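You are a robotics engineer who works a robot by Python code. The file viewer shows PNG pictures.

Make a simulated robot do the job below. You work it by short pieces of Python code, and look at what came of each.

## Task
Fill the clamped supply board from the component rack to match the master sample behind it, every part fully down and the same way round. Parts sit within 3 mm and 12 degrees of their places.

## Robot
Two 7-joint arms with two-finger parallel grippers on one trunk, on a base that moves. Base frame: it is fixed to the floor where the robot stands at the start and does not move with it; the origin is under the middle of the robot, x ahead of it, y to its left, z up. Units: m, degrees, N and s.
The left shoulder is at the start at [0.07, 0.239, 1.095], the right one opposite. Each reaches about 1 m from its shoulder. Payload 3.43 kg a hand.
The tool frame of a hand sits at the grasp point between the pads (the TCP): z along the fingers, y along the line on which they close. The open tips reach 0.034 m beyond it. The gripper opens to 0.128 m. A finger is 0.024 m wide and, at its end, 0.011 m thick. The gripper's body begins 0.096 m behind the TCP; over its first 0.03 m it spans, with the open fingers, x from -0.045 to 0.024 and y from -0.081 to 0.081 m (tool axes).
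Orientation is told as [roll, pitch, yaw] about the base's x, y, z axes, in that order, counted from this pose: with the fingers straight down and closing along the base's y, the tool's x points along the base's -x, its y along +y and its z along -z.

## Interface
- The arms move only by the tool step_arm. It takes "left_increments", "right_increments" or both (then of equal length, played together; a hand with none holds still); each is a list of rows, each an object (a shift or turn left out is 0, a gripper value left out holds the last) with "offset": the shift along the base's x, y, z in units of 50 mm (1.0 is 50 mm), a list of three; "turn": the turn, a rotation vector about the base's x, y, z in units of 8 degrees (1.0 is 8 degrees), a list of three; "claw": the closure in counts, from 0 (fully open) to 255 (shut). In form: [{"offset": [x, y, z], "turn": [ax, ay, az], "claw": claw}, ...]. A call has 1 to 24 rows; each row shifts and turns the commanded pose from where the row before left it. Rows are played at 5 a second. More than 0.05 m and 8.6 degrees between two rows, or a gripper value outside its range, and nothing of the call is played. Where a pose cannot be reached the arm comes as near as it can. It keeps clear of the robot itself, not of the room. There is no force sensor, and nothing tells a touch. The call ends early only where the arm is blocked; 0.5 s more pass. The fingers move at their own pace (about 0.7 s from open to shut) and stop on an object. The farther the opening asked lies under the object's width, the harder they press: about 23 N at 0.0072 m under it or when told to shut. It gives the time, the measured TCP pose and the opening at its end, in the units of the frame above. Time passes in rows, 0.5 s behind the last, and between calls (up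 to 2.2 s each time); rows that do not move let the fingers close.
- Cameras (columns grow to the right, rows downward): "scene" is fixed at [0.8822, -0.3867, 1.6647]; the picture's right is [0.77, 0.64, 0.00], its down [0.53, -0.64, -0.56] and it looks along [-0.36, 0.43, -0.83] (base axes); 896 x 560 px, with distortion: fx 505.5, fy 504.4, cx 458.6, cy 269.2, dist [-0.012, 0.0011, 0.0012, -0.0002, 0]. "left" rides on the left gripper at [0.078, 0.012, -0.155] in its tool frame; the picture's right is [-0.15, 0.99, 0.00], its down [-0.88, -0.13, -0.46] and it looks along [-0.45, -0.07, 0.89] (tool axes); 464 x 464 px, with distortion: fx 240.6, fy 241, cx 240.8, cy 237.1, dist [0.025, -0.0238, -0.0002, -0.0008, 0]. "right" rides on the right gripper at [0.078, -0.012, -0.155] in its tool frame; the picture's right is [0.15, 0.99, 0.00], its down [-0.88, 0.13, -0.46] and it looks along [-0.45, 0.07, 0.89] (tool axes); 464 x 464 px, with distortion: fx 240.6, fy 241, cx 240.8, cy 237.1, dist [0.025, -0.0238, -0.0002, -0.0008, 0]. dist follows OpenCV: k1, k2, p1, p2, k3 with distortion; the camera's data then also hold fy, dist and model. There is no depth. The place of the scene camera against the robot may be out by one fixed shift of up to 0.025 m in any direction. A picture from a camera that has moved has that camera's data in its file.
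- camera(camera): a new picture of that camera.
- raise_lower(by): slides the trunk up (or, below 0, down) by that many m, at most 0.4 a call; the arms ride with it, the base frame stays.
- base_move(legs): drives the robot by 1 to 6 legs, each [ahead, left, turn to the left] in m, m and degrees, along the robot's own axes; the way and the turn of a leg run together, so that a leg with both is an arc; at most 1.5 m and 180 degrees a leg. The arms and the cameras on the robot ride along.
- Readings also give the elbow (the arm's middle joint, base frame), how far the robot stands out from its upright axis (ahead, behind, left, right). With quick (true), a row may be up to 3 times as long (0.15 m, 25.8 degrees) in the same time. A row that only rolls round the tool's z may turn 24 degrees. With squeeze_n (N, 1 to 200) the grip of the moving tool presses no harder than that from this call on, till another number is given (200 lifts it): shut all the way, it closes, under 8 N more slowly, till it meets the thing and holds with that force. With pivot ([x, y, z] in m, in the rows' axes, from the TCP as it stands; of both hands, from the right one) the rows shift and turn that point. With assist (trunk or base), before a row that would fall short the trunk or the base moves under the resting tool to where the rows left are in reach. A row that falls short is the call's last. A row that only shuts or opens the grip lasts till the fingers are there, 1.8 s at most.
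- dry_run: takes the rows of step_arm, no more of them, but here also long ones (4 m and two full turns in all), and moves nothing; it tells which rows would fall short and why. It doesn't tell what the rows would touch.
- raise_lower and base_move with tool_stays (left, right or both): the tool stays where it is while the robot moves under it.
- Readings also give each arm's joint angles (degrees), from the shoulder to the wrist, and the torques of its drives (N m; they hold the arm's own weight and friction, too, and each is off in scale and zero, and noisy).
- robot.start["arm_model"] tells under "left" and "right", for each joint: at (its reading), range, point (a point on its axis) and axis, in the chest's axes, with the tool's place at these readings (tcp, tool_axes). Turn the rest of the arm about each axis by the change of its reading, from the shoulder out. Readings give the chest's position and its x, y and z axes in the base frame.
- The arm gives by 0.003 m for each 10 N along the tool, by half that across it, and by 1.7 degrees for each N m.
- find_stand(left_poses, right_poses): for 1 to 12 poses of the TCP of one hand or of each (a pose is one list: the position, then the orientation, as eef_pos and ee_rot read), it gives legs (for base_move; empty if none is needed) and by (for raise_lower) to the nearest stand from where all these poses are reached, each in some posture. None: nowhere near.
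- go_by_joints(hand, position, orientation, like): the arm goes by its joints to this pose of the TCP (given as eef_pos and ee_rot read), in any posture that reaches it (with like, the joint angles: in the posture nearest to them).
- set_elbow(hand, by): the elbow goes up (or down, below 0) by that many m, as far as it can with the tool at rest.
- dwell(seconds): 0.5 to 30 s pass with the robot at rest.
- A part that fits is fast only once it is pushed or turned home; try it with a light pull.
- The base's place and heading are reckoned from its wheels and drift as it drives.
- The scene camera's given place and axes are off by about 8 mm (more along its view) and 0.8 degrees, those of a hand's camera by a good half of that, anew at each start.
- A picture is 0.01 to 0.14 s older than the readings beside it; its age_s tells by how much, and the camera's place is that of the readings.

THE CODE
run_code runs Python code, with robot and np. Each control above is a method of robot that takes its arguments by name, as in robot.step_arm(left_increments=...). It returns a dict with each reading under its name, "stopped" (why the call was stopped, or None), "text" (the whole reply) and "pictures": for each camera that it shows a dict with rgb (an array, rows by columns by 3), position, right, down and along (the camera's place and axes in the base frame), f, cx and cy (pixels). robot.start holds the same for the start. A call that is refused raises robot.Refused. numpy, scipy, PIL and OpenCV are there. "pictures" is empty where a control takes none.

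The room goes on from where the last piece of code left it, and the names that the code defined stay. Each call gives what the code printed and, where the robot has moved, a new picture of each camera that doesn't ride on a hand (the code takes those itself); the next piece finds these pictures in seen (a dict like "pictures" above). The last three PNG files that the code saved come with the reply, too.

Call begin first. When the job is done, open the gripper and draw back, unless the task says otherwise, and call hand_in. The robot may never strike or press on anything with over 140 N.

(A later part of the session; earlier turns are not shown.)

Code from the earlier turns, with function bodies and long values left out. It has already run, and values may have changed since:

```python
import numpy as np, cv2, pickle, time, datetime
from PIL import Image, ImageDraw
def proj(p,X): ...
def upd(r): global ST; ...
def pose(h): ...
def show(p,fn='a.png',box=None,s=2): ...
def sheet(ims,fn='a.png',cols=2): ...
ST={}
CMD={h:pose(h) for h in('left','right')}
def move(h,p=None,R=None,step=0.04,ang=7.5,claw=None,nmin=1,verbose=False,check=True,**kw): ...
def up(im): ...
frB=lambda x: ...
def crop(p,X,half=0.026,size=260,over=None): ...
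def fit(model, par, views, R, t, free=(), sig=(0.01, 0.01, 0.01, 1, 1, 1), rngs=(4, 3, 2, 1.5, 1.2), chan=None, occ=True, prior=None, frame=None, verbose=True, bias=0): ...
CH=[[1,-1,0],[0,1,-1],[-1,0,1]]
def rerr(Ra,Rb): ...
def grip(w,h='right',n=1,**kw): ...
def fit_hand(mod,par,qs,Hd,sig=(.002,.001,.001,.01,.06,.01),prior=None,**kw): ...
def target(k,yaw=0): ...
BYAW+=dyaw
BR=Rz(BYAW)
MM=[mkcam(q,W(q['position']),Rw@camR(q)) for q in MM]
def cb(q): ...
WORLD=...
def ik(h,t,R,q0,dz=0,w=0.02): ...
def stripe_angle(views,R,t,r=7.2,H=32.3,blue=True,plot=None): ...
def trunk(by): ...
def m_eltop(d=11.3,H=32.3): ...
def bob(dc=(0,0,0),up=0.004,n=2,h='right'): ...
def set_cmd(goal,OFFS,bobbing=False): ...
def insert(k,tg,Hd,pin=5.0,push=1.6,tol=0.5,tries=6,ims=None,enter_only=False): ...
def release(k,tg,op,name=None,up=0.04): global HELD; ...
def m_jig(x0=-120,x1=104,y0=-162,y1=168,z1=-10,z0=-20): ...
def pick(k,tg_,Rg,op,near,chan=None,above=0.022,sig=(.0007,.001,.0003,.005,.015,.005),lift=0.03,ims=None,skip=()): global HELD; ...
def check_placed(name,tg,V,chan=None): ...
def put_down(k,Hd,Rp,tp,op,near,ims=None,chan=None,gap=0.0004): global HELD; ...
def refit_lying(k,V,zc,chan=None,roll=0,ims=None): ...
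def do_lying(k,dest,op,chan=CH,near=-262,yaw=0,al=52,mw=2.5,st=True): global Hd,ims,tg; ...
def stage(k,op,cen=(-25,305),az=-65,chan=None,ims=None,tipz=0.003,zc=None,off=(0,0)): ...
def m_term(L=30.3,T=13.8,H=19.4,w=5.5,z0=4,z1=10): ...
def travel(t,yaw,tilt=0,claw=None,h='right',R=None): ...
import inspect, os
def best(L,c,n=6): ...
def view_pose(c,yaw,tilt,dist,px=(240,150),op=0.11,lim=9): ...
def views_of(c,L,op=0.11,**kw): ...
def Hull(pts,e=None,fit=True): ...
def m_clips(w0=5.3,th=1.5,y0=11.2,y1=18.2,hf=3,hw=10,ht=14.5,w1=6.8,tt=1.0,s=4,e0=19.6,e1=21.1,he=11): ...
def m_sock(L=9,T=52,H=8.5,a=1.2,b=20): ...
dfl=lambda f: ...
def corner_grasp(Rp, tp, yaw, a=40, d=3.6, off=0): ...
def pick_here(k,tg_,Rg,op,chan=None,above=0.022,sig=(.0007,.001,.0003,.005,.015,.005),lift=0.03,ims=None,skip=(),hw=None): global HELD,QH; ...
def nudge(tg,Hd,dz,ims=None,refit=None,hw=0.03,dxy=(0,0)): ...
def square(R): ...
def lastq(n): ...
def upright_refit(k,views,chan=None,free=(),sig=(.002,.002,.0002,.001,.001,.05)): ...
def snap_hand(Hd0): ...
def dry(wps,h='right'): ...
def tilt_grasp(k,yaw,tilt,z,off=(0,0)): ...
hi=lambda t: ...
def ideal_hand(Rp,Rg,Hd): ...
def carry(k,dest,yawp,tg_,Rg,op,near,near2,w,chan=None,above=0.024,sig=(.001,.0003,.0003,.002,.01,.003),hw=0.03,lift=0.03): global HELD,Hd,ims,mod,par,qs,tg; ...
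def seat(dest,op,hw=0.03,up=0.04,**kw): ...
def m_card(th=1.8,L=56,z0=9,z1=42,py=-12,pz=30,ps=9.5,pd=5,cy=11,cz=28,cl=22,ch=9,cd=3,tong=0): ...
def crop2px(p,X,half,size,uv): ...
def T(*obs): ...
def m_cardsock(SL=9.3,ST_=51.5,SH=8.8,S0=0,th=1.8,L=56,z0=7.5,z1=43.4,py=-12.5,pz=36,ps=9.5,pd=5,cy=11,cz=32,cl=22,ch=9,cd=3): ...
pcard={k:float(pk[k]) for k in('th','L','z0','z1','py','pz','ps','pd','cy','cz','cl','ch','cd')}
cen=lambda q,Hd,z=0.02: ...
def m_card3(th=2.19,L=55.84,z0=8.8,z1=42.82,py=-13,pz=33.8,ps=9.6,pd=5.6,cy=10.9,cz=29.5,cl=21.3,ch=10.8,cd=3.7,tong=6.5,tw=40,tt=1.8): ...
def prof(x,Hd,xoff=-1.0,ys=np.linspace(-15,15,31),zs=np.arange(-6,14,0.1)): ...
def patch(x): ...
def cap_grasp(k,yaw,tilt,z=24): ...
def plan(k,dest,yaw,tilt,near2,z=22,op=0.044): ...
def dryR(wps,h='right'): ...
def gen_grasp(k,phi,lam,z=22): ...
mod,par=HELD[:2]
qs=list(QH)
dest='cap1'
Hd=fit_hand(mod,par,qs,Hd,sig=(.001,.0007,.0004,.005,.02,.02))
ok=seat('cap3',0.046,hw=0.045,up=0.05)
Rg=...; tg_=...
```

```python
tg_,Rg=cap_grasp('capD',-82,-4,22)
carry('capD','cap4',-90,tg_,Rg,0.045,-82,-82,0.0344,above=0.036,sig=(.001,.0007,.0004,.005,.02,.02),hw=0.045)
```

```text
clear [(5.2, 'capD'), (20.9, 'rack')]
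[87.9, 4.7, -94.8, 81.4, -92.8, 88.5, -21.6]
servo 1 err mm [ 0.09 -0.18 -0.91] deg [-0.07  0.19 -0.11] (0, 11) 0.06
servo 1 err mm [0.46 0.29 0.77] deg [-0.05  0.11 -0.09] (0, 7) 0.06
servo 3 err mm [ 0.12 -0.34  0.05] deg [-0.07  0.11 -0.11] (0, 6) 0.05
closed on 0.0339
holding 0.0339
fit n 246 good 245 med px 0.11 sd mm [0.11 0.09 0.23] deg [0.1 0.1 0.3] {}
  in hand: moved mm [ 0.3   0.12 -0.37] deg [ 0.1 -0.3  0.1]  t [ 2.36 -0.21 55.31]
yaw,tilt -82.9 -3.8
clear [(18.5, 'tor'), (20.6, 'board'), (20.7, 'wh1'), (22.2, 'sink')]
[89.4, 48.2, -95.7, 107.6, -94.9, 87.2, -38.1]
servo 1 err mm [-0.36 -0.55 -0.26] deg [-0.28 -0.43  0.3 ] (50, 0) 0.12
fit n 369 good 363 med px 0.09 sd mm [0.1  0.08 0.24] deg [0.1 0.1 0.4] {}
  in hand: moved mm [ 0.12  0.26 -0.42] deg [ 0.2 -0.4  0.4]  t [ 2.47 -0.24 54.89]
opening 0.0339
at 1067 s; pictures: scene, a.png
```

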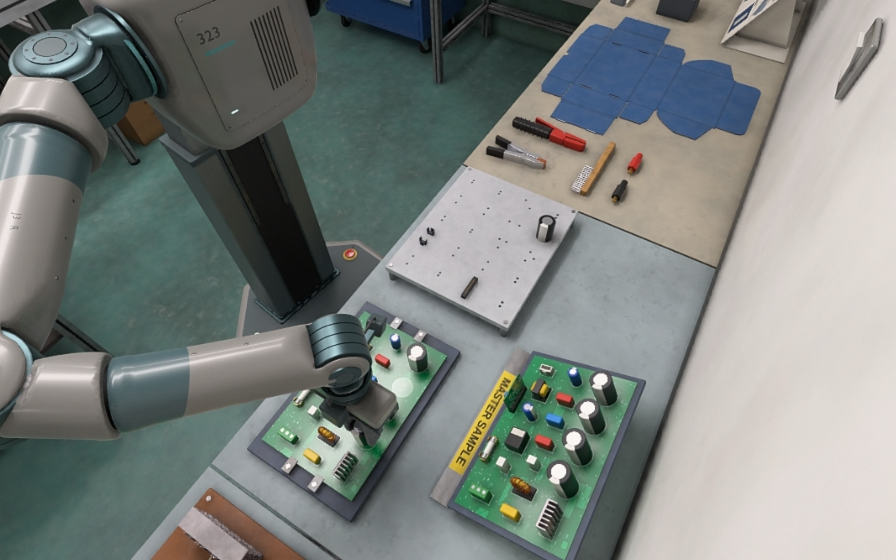

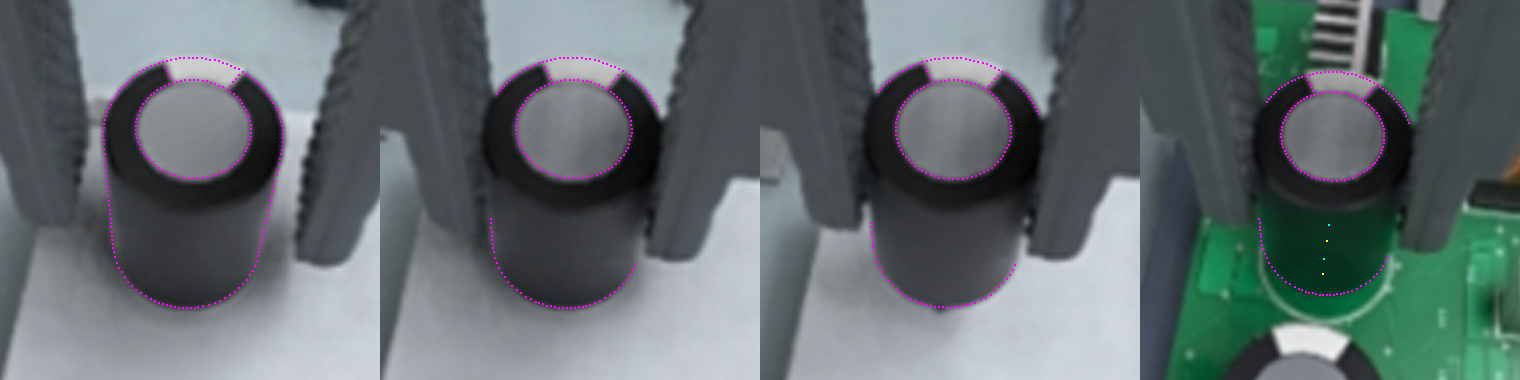

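```python
Hd=fit_hand(mod,par,qs,(Hd[0],np.array([0.0023,-0.0003,0.0556])),sig=(.001,.0007,.0001,.005,.02,.02)); HELD=(mod,par,Hd)
seat('cap4',0.045,hw=0.045,up=0.05)
```

```text
fit n 369 good 357 med px 0.11 sd mm [0.08 0.08 0.1 ] deg [0.1 0.1 0.4] {}
  in hand: moved mm [-0.01  0.07 -0.07] deg [0.  0.2 0.1]  t [ 2.29 -0.23 55.53]
above err [0.28 0.34 7.27] deg [ 0.1 -0.3  0.1] lag [-0.2  0.   0.5] 42 tq [22.78, 4.97, 8.08, 2.27]
enter err [-0.58 -0.33  3.69] deg [ 0.2 -0.4  0.1] lag [-0.9 -0.6  0.9] 42 tq [21.5, 4.3, 7.14, 3.0]
down err [-0.48 -0.25  0.45] deg [ 0.3 -0.3  0.1] lag [-0.7 -0.6  0.2] 46 tq [22.3, 4.36, 7.53, 2.05]
push err [-0.17  0.03 -0.07] deg [ 0.3 -0.1  0.2] lag [-0.3 -0.3  1.5] 43 tq [21.59, 6.66, 6.83, 2.25]
at 1081 s; pictures: scene, a.png
```

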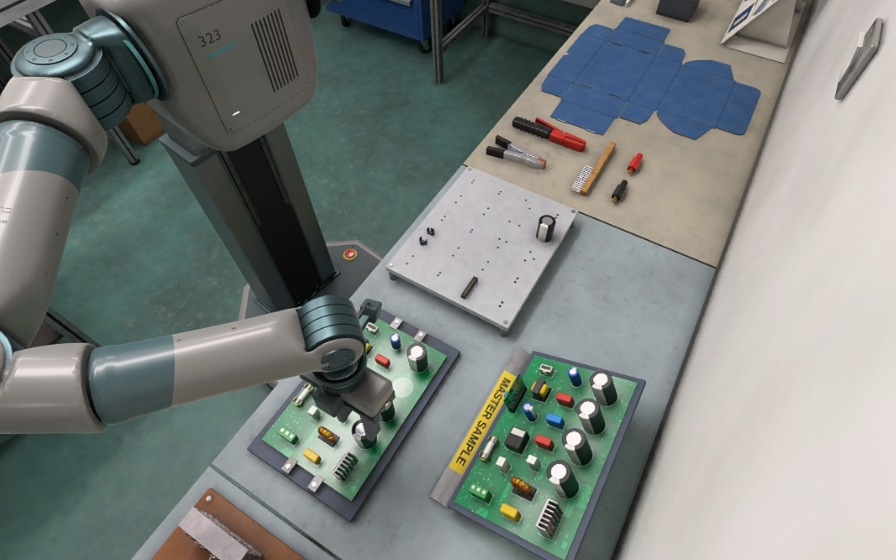

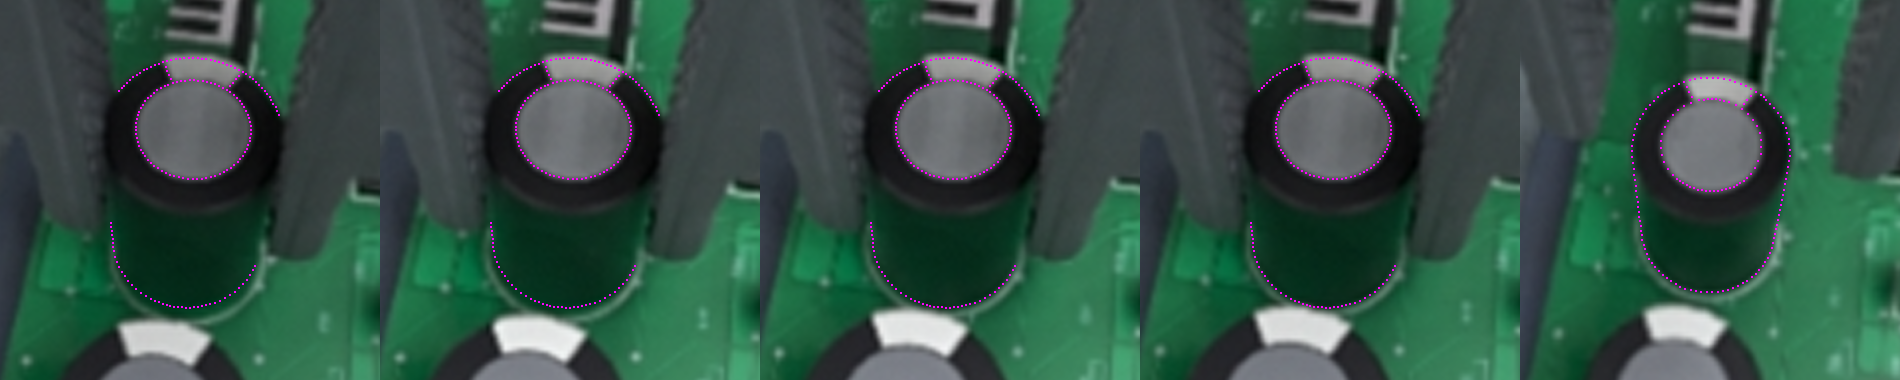

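```python
tg_,Rg=plan('capB','cap2',-82,2,-82,op=0.045)
carry('capB','cap2',-90,tg_,Rg,0.045,-82,-82,0.0344,above=0.036,sig=(.001,.0007,.0002,.005,.02,.02),hw=0.045)
```

```text
capB -82 2 -> -81.9 2.0 OK [(5.3, 'capB'), (21.3, 'rack')] [(11.0, 'red1'), (11.1, 'blue'), (21.5, 'board'), (28.8, 'cap3')] Hx [-1.1 -0.2 56. ] axis.y -0.003
clear [(5.3, 'capB'), (21.3, 'rack')]
[87.0, -19.1, -91.8, 55.1, -91.3, 85.8, -24.3]
servo 1 err mm [-0.74 -0.28  0.21] deg [-0.16 -0.34 -0.05] (0, 18) 0.07
servo 1 err mm [-0.23  0.56 -0.39] deg [-0.36  0.05  0.39] (0, 13) 0.05
servo 3 err mm [-0.31  0.07 -0.34] deg [ 0.2   0.06 -0.08] (0, 12) 0.06
closed on 0.0336
holding 0.0336
fit n 246 good 243 med px 0.09 sd mm [0.11 0.09 0.23] deg [0.1 0.1 0.3] {}
  in hand: moved mm [ 0.13  0.57 -0.33] deg [ 0.1  0.1 -0.1]  t [-0.3  -0.25 55.69]
yaw,tilt -81.9 1.7
clear [(15.5, 'blue'), (15.9, 'red1'), (21.3, 'board'), (26.1, 'cap3')]
[87.5, 39.8, -92.2, 108.9, -92.2, 85.4, -29.5]
servo 1 err mm [ 0.23 -0.93  0.52] deg [ 0.06  0.39 -0.04] (28, 0) 0.12
fit n 369 good 355 med px 0.10 sd mm [0.09 0.08 0.17] deg [0.1 0.1 0.4] {}
  in hand: moved mm [ 0.06  0.26 -0.13] deg [ 0.2  0.2 -0.2]  t [-0.24 -0.24 55.56]
opening 0.0336
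at 1103 s; pictures: scene, a.png
```

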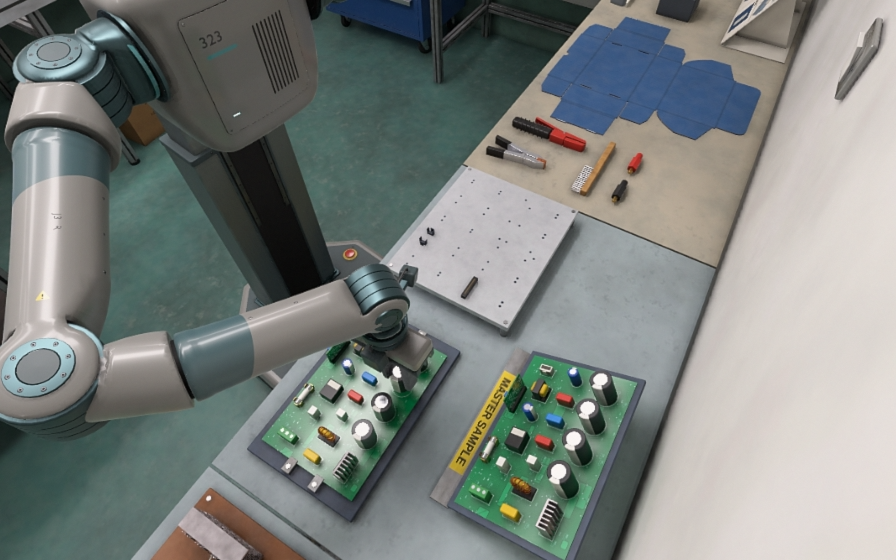

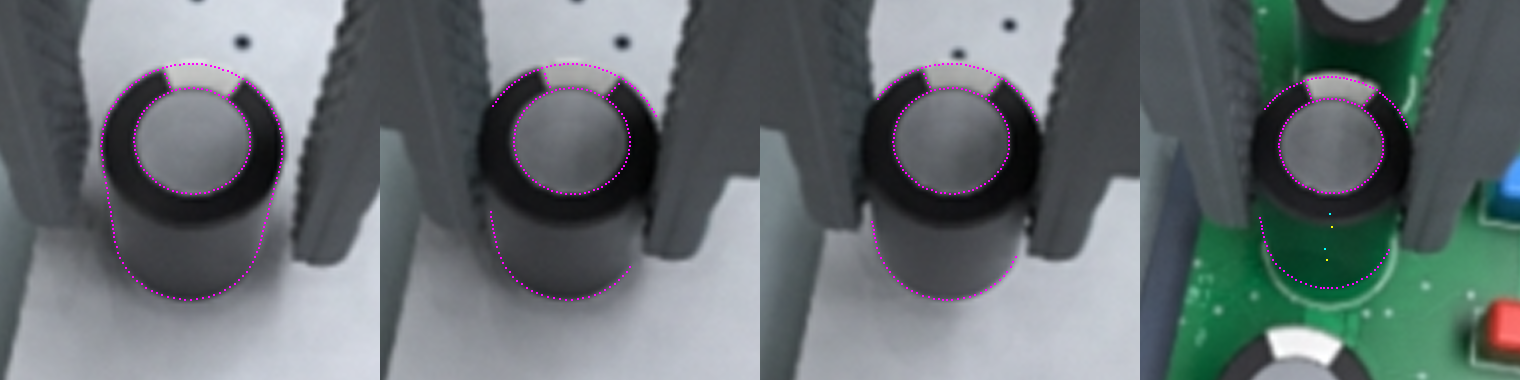

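```python
seat('cap2',0.045,hw=0.045,up=0.05)
```

```text
above err [ 0.07 -0.46  7.36] deg [ 0.3 -0.  -0.2] lag [ 0.5 -0.8  0.3] 27 tq [23.97, 3.81, 8.45, 2.2]
enter err [0.13 0.47 2.63] deg [ 0.2 -0.1 -0.2] lag [-0.   0.3 -0.2] 29 tq [23.64, 4.02, 8.23, 2.97]
down err [0.28 0.49 0.55] deg [ 0.2 -0.1 -0.2] lag [0.1 0.3 0.2] 27 tq [22.99, 3.68, 7.44, 3.11]
push err [-0.05  0.17  0.52] deg [ 0.1 -0.  -0.2] lag [-0.1  0.1  2.1] 28 tq [22.05, 3.34, 6.56, 2.09]
at 1115 s; pictures: scene, a.png
```

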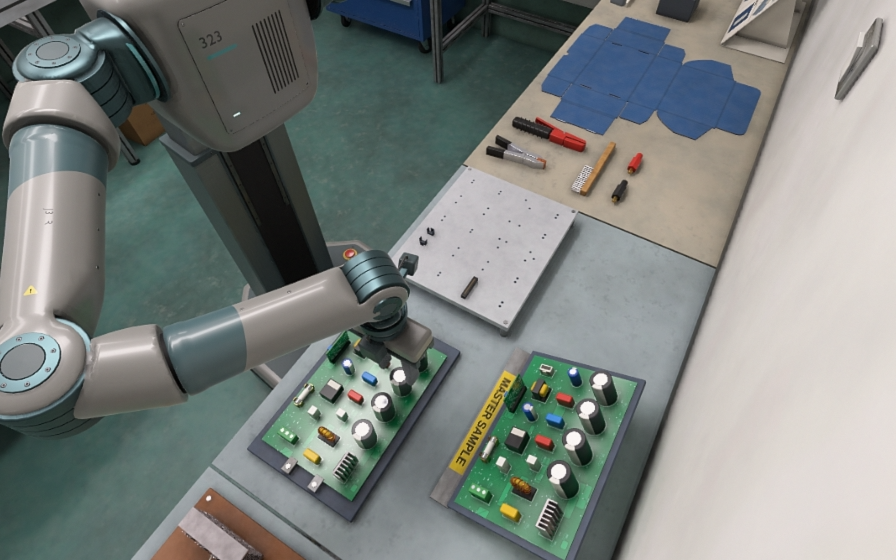

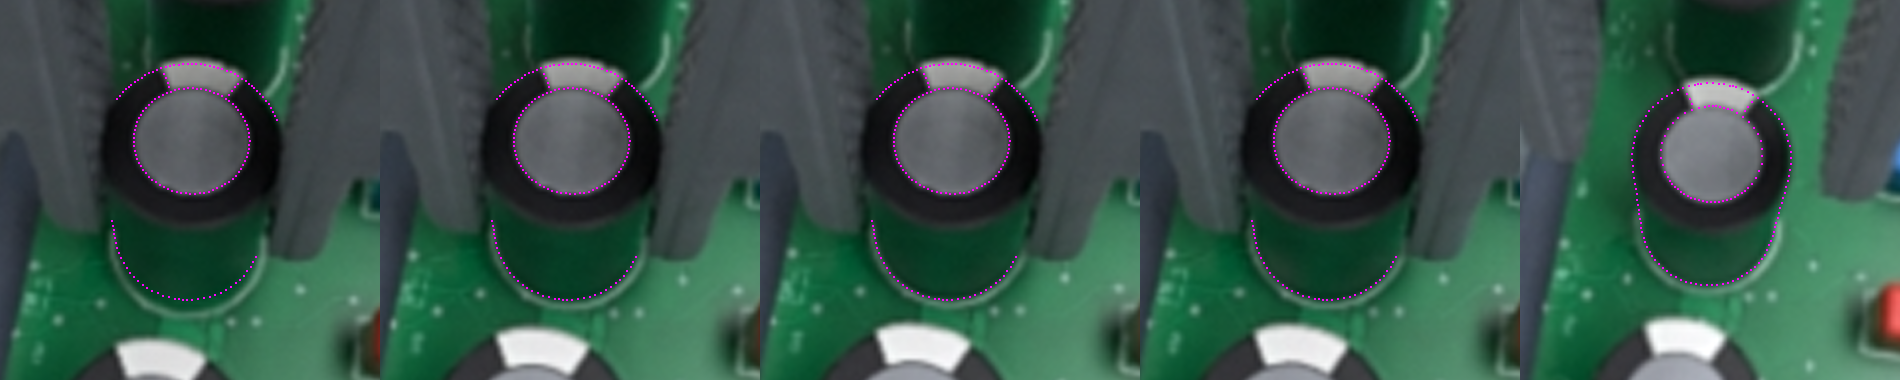

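```python
move('right',hi(CMD['right'][0])); grip(0.11)
_vp=view_pose
def view_pose(c,yaw,tilt,dist,px=(240,150),op=0.11,lim=16): return _vp(c,yaw,tilt,dist,px,op,lim)
VI=[]
for cxy,L in [((-0.02,0.07),[(-82,-20,0.2,(240,140))]),((-0.02,-0.06),[(-82,-20,0.2,(240,140))]),((-0.02,-0.07),[(8,-25,0.2,(240,150))]),((-0.02,0.07),[(8,-25,0.2,(240,150))]),((-0.01,0.07),[(8,5,0.22,(240,150))]),((-0.01,-0.07),[(8,5,0.22,(240,150))]),((-0.02,-0.05),[(-262,-20,0.2,(240,140))]),((-0.02,0.07),[(-262,-20,0.2,(240,140))])]:
    VI+=views_of(frB([*cxy,0.01]),L,rack=False)
sheet([up(show(q,None,box=(0,0,464,310),s=1.4)) for q in VI],'a.png',3)
```

```text
-82 -20 dist 0.235 cam [ -3. 101. 213.] (30, 0) 0.09
-82 -20 dist 0.22 cam [ -2.  94. 199.] (46, 0) 0.11
8 -25 dist 0.22 cam [-119.   -2.  189.] (41, 0) 0.08
8 -25 dist 0.22 cam [-119.   -5.  186.] (44, 0) 0.13
8 5 dist 0.255 cam [-10.  -4. 256.] (48, 0) 0.09
8 5 dist 0.255 cam [ -7.  -3. 258.] (39, 0) 0.12
-262 -20 dist 0.23 cam [  1. -98. 208.] (40, 0) 0.12
-262 -20 dist 0.235 cam [   3. -100.  211.] (20, 0) 0.09
at 1152 s; pictures: scene, a.png
```

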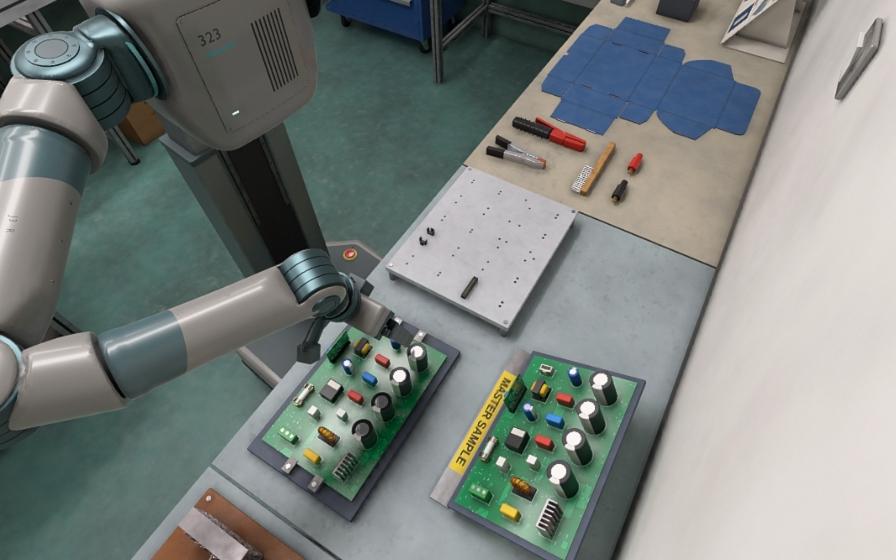

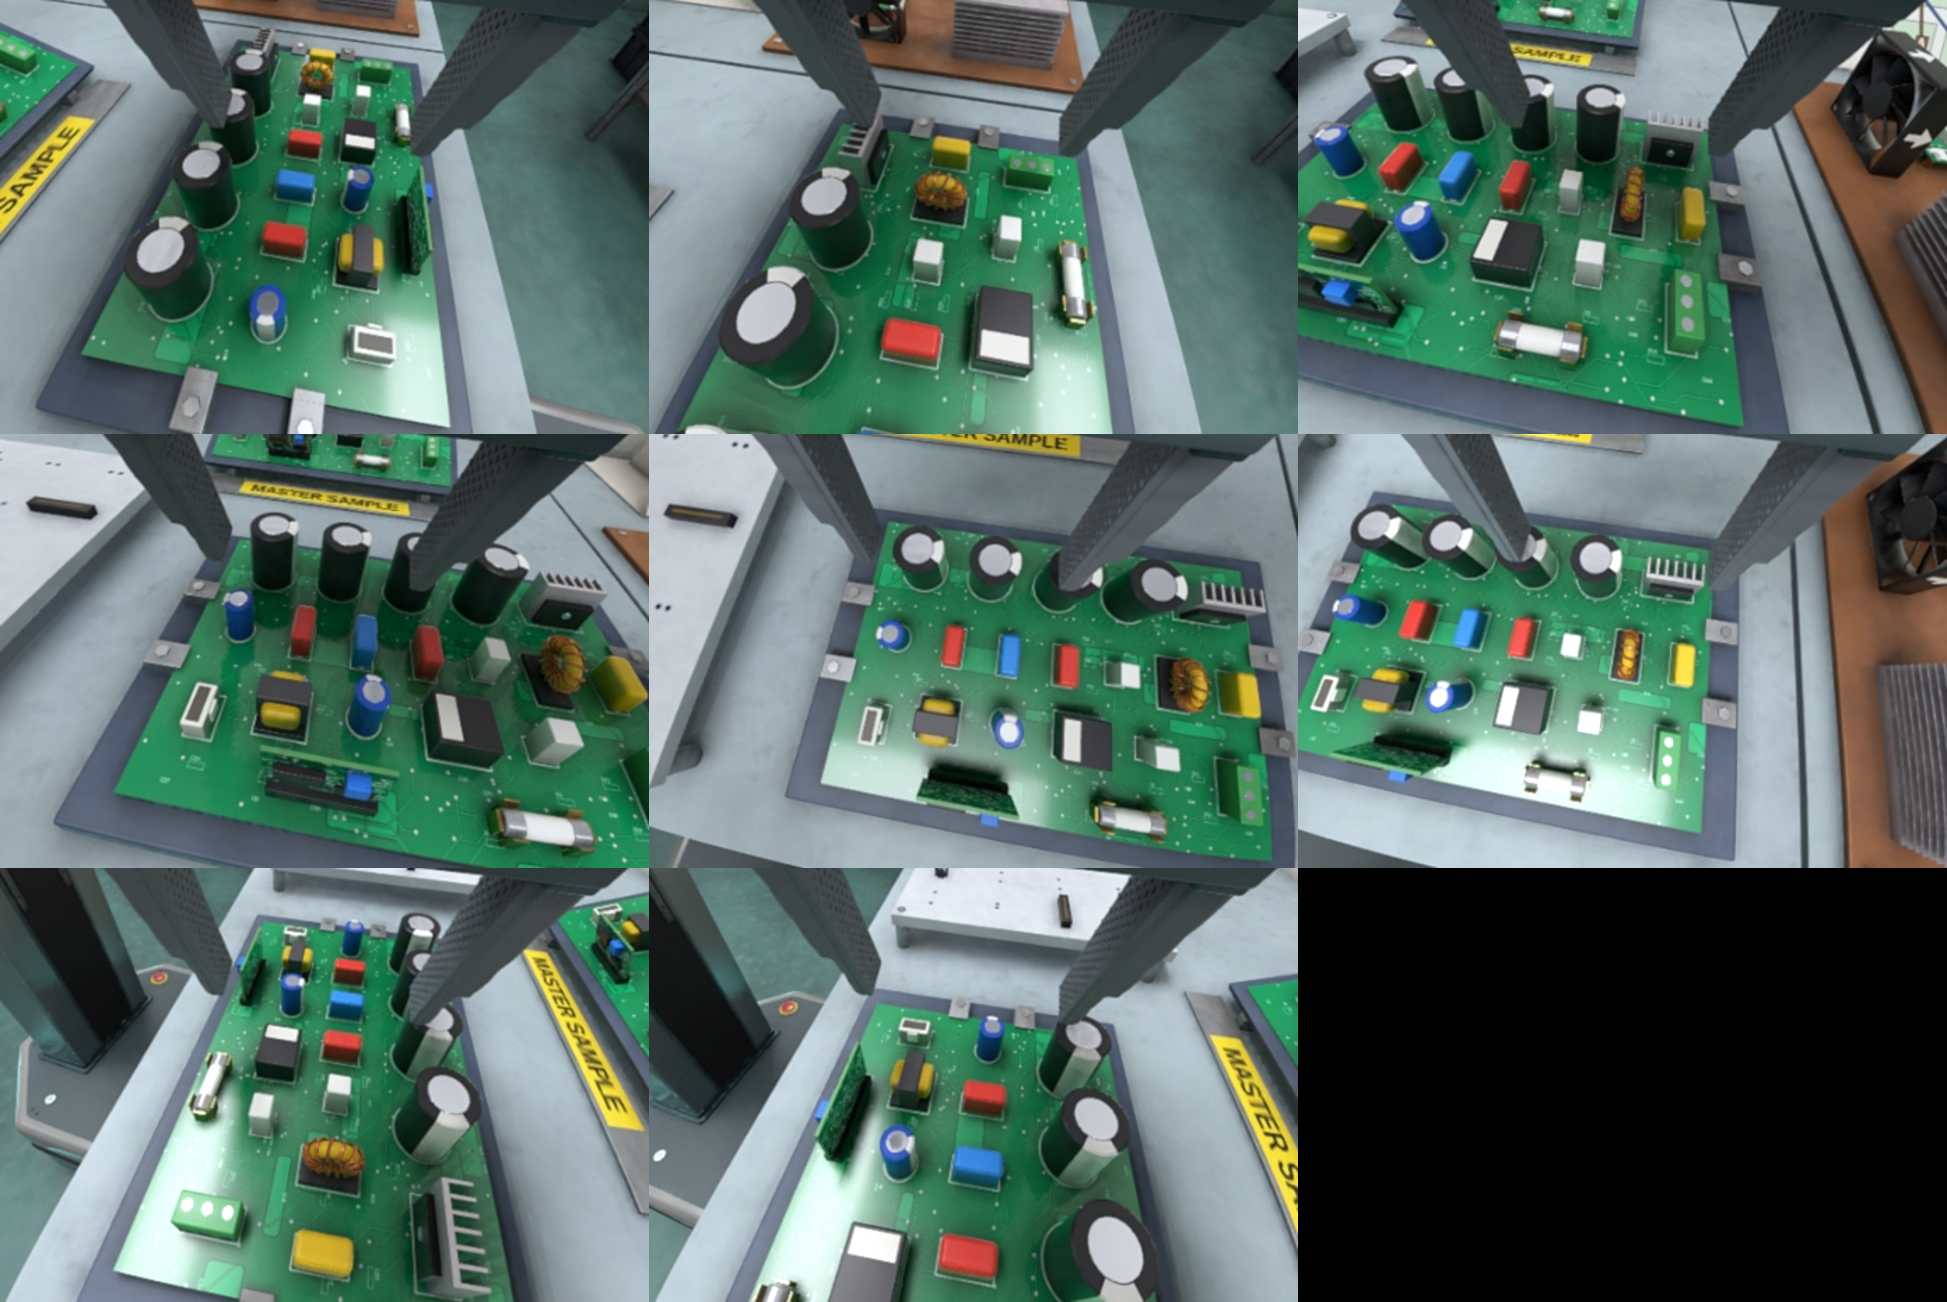

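```python
print(CH.keys())
names=['conn','el1','el2','red1','blue','red2','yel','wh1','wh2','term','relay','trafo','tor','sink','fuse','card','cap1','cap2','cap3','cap4']
def chn(k):
    for c in CH:
        if k.startswith(c): return CH[c]
RES={}
for k in names:
    mod_,par_,R,t=WORLD[k]
    if k=='card': mod_,par_=m_card,pcard
    out=[]
    for VV in (VI,MM):
        c=t+[0,0,0.012]; Vv=[p for p in VV if 12<proj(p,c)[0]<452 and 12<proj(p,c)[1]<285]
        if len(Vv)<2: out.append('  (%d views)'%len(Vv)); continue
        R_,t_,_=fit(mod_,par_,Vv,R,t,sig=(.003,.003,.003,.03,.03,.08),rngs=(2.5,2,1.5,1.2),chan=chn(k),verbose=False,frame=BR)
        out.append('n%d mm %s deg %s'%(len(Vv),(BR.T@(t_-t)*1e3).round(1),(BR.T@rerr(R_,R)).round(1)))
    print('%-6s'%k,out[0],' | master',out[1])
sheet([up(show(q,None,box=(0,0,464,330),s=1.4)) for q in MM],'a.png',3)
```

```text
Traceback (most recent call last):
  File "code147", line 1, in <module>
    print(CH.keys())
          ^^^^^^^
AttributeError: 'list' object has no attribute 'keys'
at 1152 s; pictures: none, as the robot has not moved
```

```python
print(CH)
names=['conn','el1','el2','red1','blue','red2','yel','wh1','wh2','term','relay','trafo','tor','sink','fuse','card','cap1','cap2','cap3','cap4']
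chn=lambda k: CH if k in('red1','red2','blue','yel') else None
for k in names:
    mod_,par_,R,t=WORLD[k]
    if k=='card': mod_,par_=m_card,pcard
    out=[]
    for VV in (VI,MM):
        c=t+[0,0,0.012]; Vv=[p for p in VV if 12<proj(p,c)[0]<452 and 12<proj(p,c)[1]<285]
        if len(Vv)<2: out.append('  (%d views)'%len(Vv)); continue
        R_,t_,_=fit(mod_,par_,Vv,R,t,sig=(.003,.003,.003,.03,.03,.08),rngs=(2.5,2,1.5,1.2),chan=chn(k),verbose=False,frame=BR)
        out.append('n%d mm %s deg %s'%(len(Vv),(BR.T@(t_-t)*1e3).round(1),(BR.T@rerr(R_,R)).round(1)))
    print('%-6s'%k,out[0],' | master',out[1])
sheet([up(show(q,None,box=(0,0,464,330),s=1.4)) for q in MM],'a.png',3)
```

```text
[[1, -1, 0], [0, 1, -1], [-1, 0, 1]]
conn   n6 mm [-0.1  0.6 -0.4] deg [ 0.  -0.9  0.3]  | master n5 mm [ 0.   0.4 -0.2] deg [ 0.2 -0.3  0.4]
el1    n7 mm [ 0.   0.2 -0.2] deg [ 0.9 -0.2  5.4]  | master n5 mm [-0.   0.5 -0.1] deg [ 0.5  0.1 -0.7]
el2    n7 mm [-0.1  0.  -0.1] deg [-0.5 -0.4 -1. ]  | master n6 mm [0.1 0.2 0.2] deg [ 0.6 -0.3 -0.2]
red1   n7 mm [-0.1  0.2  1. ] deg [-0.1 -0.3 -0. ]  | master n5 mm [0.1 0.1 1.1] deg [-0.4 -0.6  0.5]
blue   n7 mm [ 0.  -0.2  1. ] deg [-1.5 -0.4 -0.1]  | master n6 mm [-0.2  0.3  1.2] deg [0.9 0.2 0.6]
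red2   n8 mm [-0.5  0.4  1.1] deg [ 0.2  0.1 -0. ]  | master n6 mm [-0.   0.4  1.4] deg [ 1.8 -0.3 -0.4]
yel    n7 mm [-0.6 -0.3  0.9] deg [ 0.2  0.7 -0.3]  | master n6 mm [-0.1  0.2  1.1] deg [ 0.3 -0.3 -0.5]
wh1    n7 mm [-0.1 -0.1  0.1] deg [ 0.1 -0.9 -0.4]  | master n6 mm [-0.4 -0.5  0.3] deg [-1.3  0.6 -0.8]
wh2    n7 mm [-0.1 -0.1 -0. ] deg [ 0.1 -0.1  0.2]  | master n6 mm [-0.1 -0.   0.2] deg [-0.3  0.2  0.5]
term   n6 mm [ 0.2 -0.2  0.3] deg [ 0.  -0.2 -0.2]  | master n6 mm [ 0.2 -0.   0.4] deg [-0.9 -0.7 -0.2]
relay  n8 mm [-0.   0.2  0.2] deg [-0.7  0.6 -0. ]  | master n6 mm [-0.2 -0.1  0.6] deg [-1.2  0.2 -0.3]
trafo  n7 mm [-0.2 -0.  -0.1] deg [-0.4  0.7  0.7]  | master n5 mm [0.4 0.1 0.2] deg [0.1 0.1 0.2]
tor    n7 mm [-0.3 -0.1  0.4] deg [ 0.8  1.  -0.6]  | master n6 mm [-0.1 -0.2 -0.1] deg [-3.4  0.3 -0.3]
sink   n7 mm [-0.2 -0.2 -0.6] deg [0.7 0.7 0.3]  | master n4 mm [ 0.2  0.1 -0.1] deg [ 0.3 -0.5  0.6]
fuse   n7 mm [-0.1  0.4  0.5] deg [ 1.2 -0.1 -0.1]  | master n6 mm [-0.   0.1  0.7] deg [0.5 0.1 0.1]
card   n7 mm [-0.1  0.5 -0.1] deg [ 0.  0. -0.]  | master n5 mm [-0.3 -0.1 -0.1] deg [-0.1  0.4 -0. ]
cap1   n7 mm [-0.  -0.  -0.1] deg [0.  0.  0.9]  | master n2 mm [ 0.1  0.9 -0.9] deg [0.4 0.  0.3]
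cap2   n7 mm [-0.1 -0.1 -0.2] deg [-0.1  0.1 -0.1]  | master n2 mm [-0.  -0.3  0.2] deg [-0.3  0.1 -0.1]
cap3   n8 mm [-0.2  0.  -0.2] deg [0.1 0.4 0.2]  | master n2 mm [ 0.1 -0.3  0.4] deg [-0.2 -0.1 -0.7]
cap4   n7 mm [-0.2  0.1 -0.1] deg [0.  0.1 0.5]  | master n4 mm [ 0.  -0.1  0.3] deg [-0.  -0.2 -0.1]
at 1152 s; pictures: a.png
```

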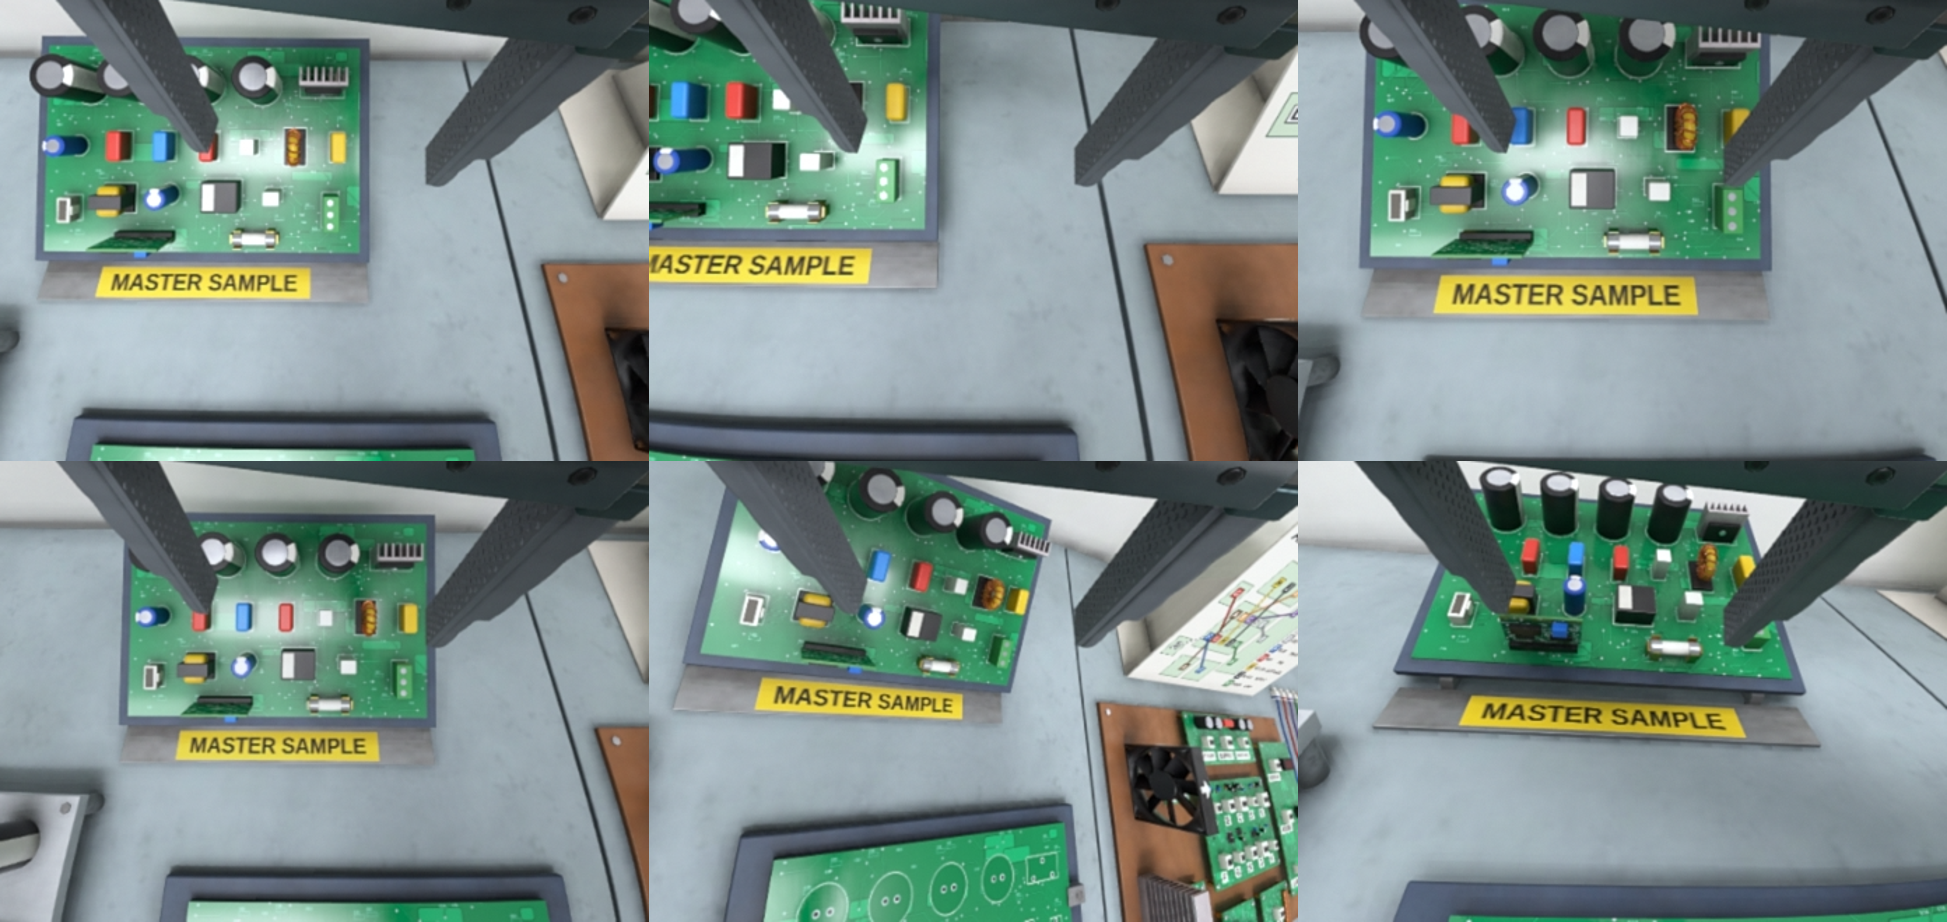

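```python
ims=[]
def pickv(L,c,dirs):
    L=[p for p in L if 20<proj(p,c)[0]<444 and 15<proj(p,c)[1]<275]
    return [max(L,key=lambda p:(BR.T@(p['position']-c))@np.array(d)/np.linalg.norm(p['position']-c)) for d in dirs]
for k in('term','conn','wh1','wh2'):
    c=WORLD[k][3]+[0,0,0.01]
    for L in (VI,MM):
        for p in pickv(L,c,[(0,1,0),(0,-1,0),(-1,0,0)]):
            im=crop(p,c,0.026,320); im=Image.fromarray(np.clip((np.asarray(im)/255.)**0.75*255,0,255).astype(np.uint8)); ims.append(im)
            print(k,'mine' if L is VI else 'master',(BR.T@(p['position']-c)*1e3).round(0),end='; ')
    print()
sheet(ims,'a.png',6)
```

```text
term mine [ 40. 285. 213.]; term mine [ 44. -33. 208.]; term mine [-76.  42. 189.]; term master [ 50. 218. 302.]; term master [ 30. -53. 255.]; term master [-145.  138.  230.]; 
conn mine [ 39.  49. 213.]; conn mine [  43. -269.  208.]; conn mine [-78. -56. 186.]; conn master [ 49. -18. 302.]; conn master [  64. -218.  304.]; conn master [-146.  -98.  230.]; 
wh1 mine [-18. 212. 213.]; wh1 mine [ -14. -106.  208.]; wh1 mine [-134.  -31.  189.]; wh1 master [ -8. 145. 302.]; wh1 master [ -29. -126.  255.]; wh1 master [-203.   65.  230.]; 
wh2 mine [ 26. 233. 213.]; wh2 mine [ 30. -85. 208.]; wh2 mine [-90. -10. 189.]; wh2 master [ 36. 166. 302.]; wh2 master [  16. -105.  255.]; wh2 master [-159.   86.  230.];
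at 1152 s; pictures: a.png
```

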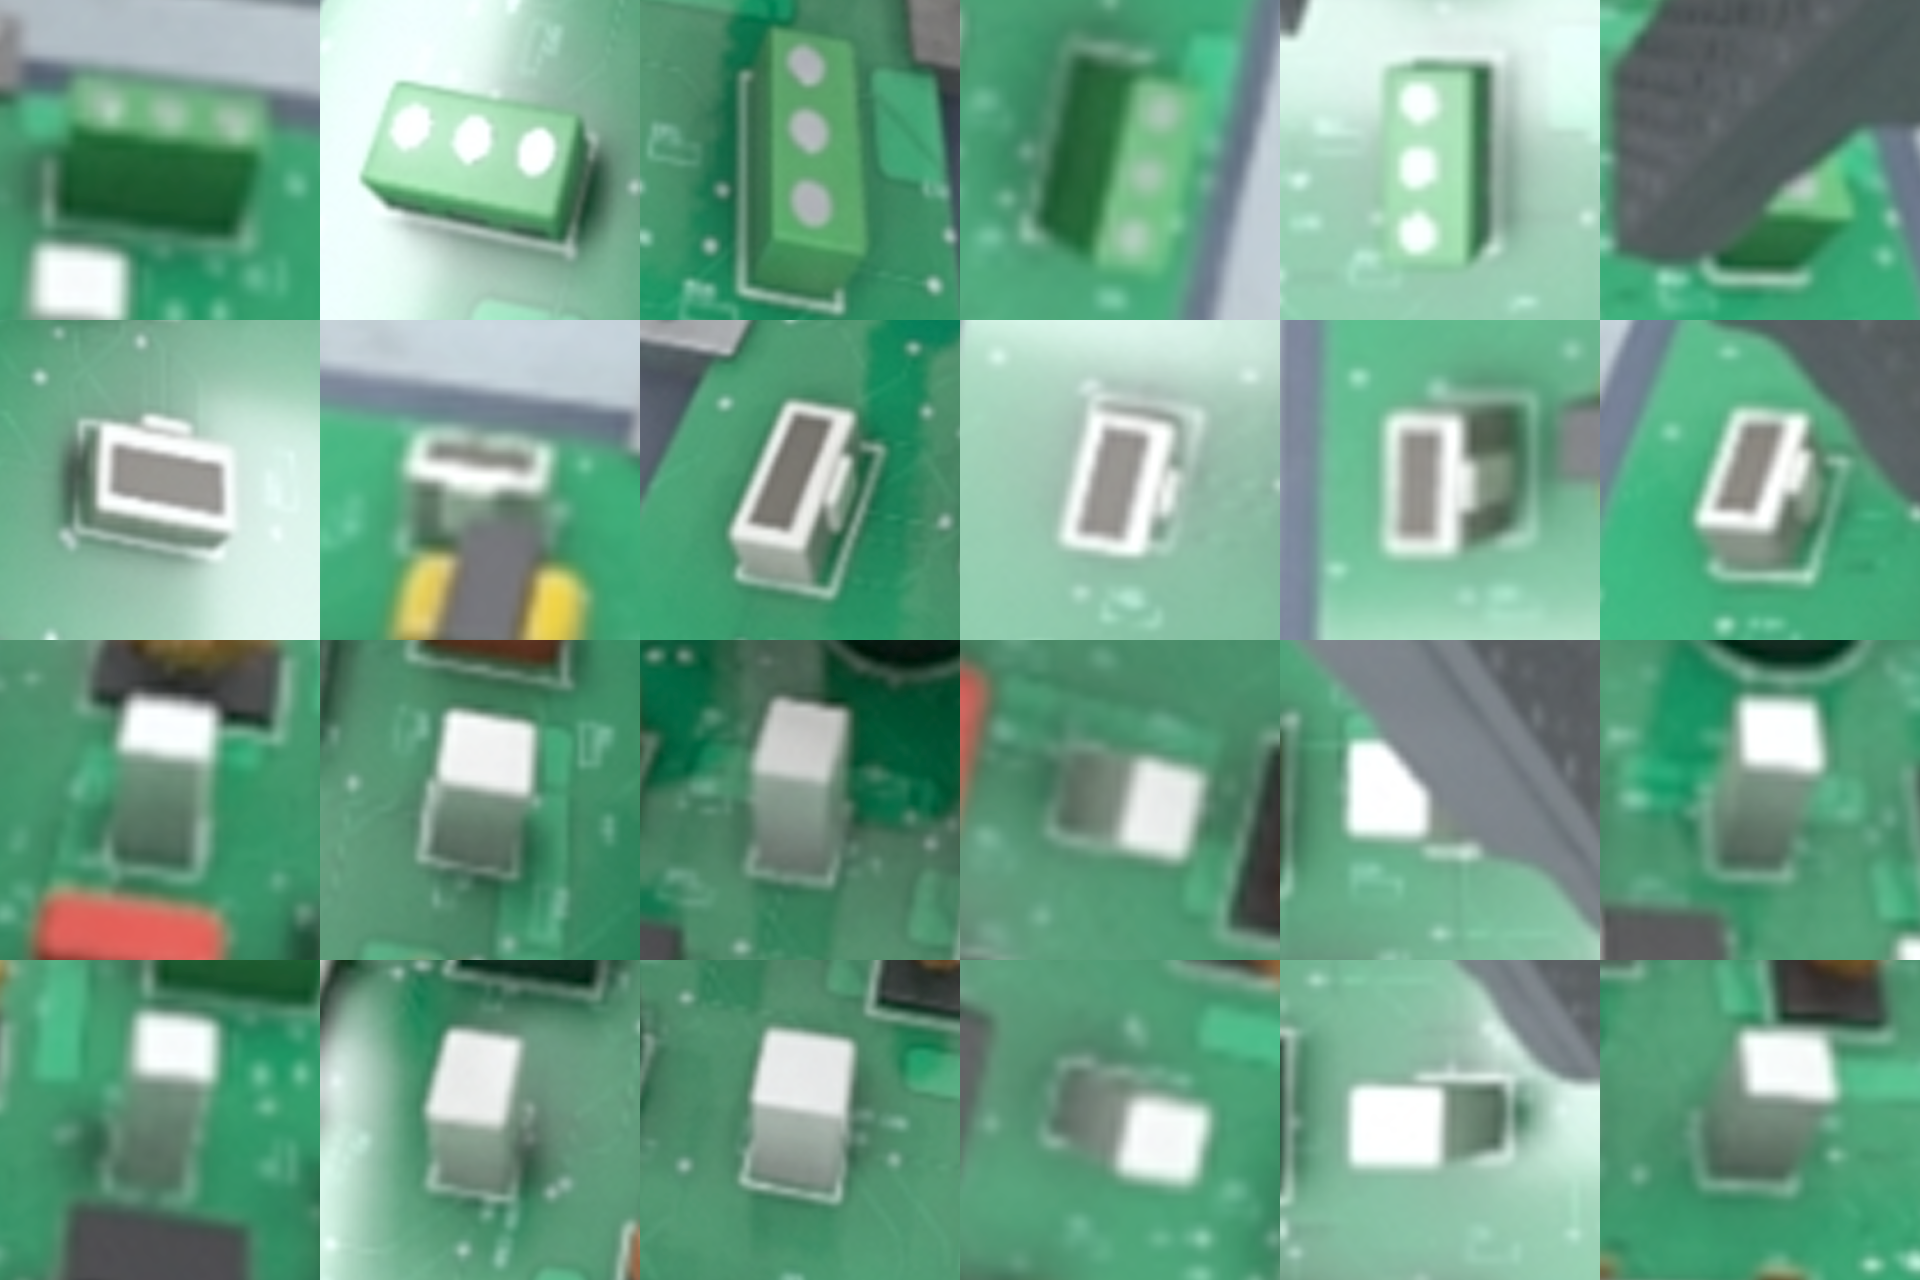

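```python
p=CMD['right'][0]; move('right',[p[0],p[1],1.02])
travel(np.array([0.48,-0.40,1.08]),-172,0,claw=0)
move('right',[0.42,-0.52,1.15])
upd(robot.dwell(seconds=2)); print(ST['right_opening'],pose('right')[0],pose('left')[0])
s=robot.camera(camera='scene')['pictures']['scene']; s0=robot.start['pictures']['scene']
sheet([show(s0,None,box=(220,90,700,560),s=2),show(s,None,box=(220,90,700,560),s=2)],'a.png',2)
```

```text
0.1281 [ 0.4179 -0.5217  1.1485] [0.5557 0.492  1.2741]
at 1161 s; pictures: scene, a.png
```

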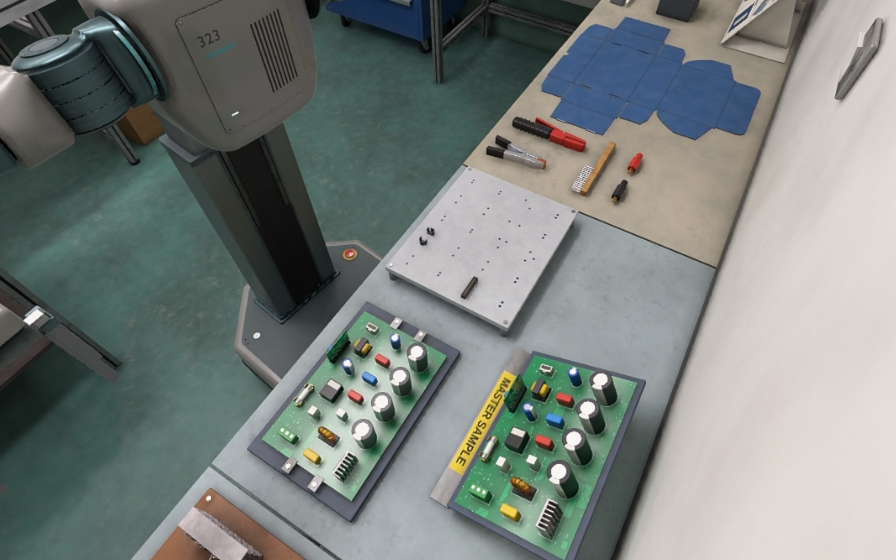

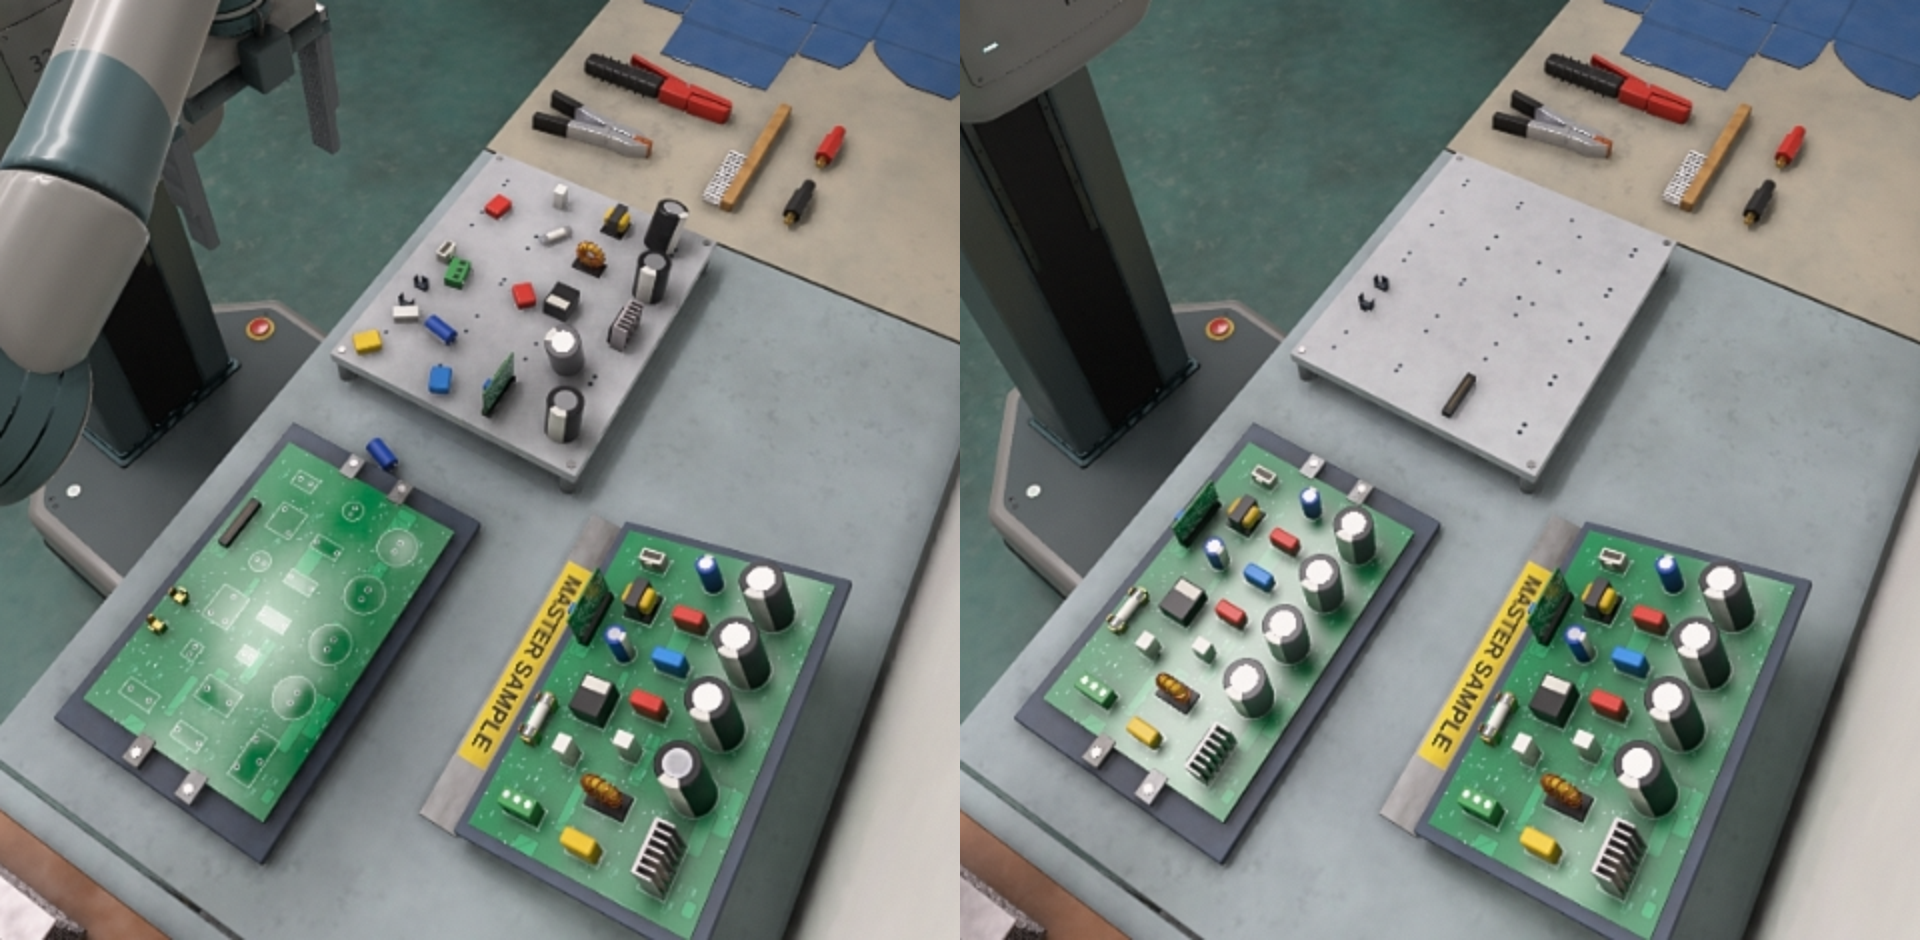

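Request:
hand_in()

```text
Handed in.
```

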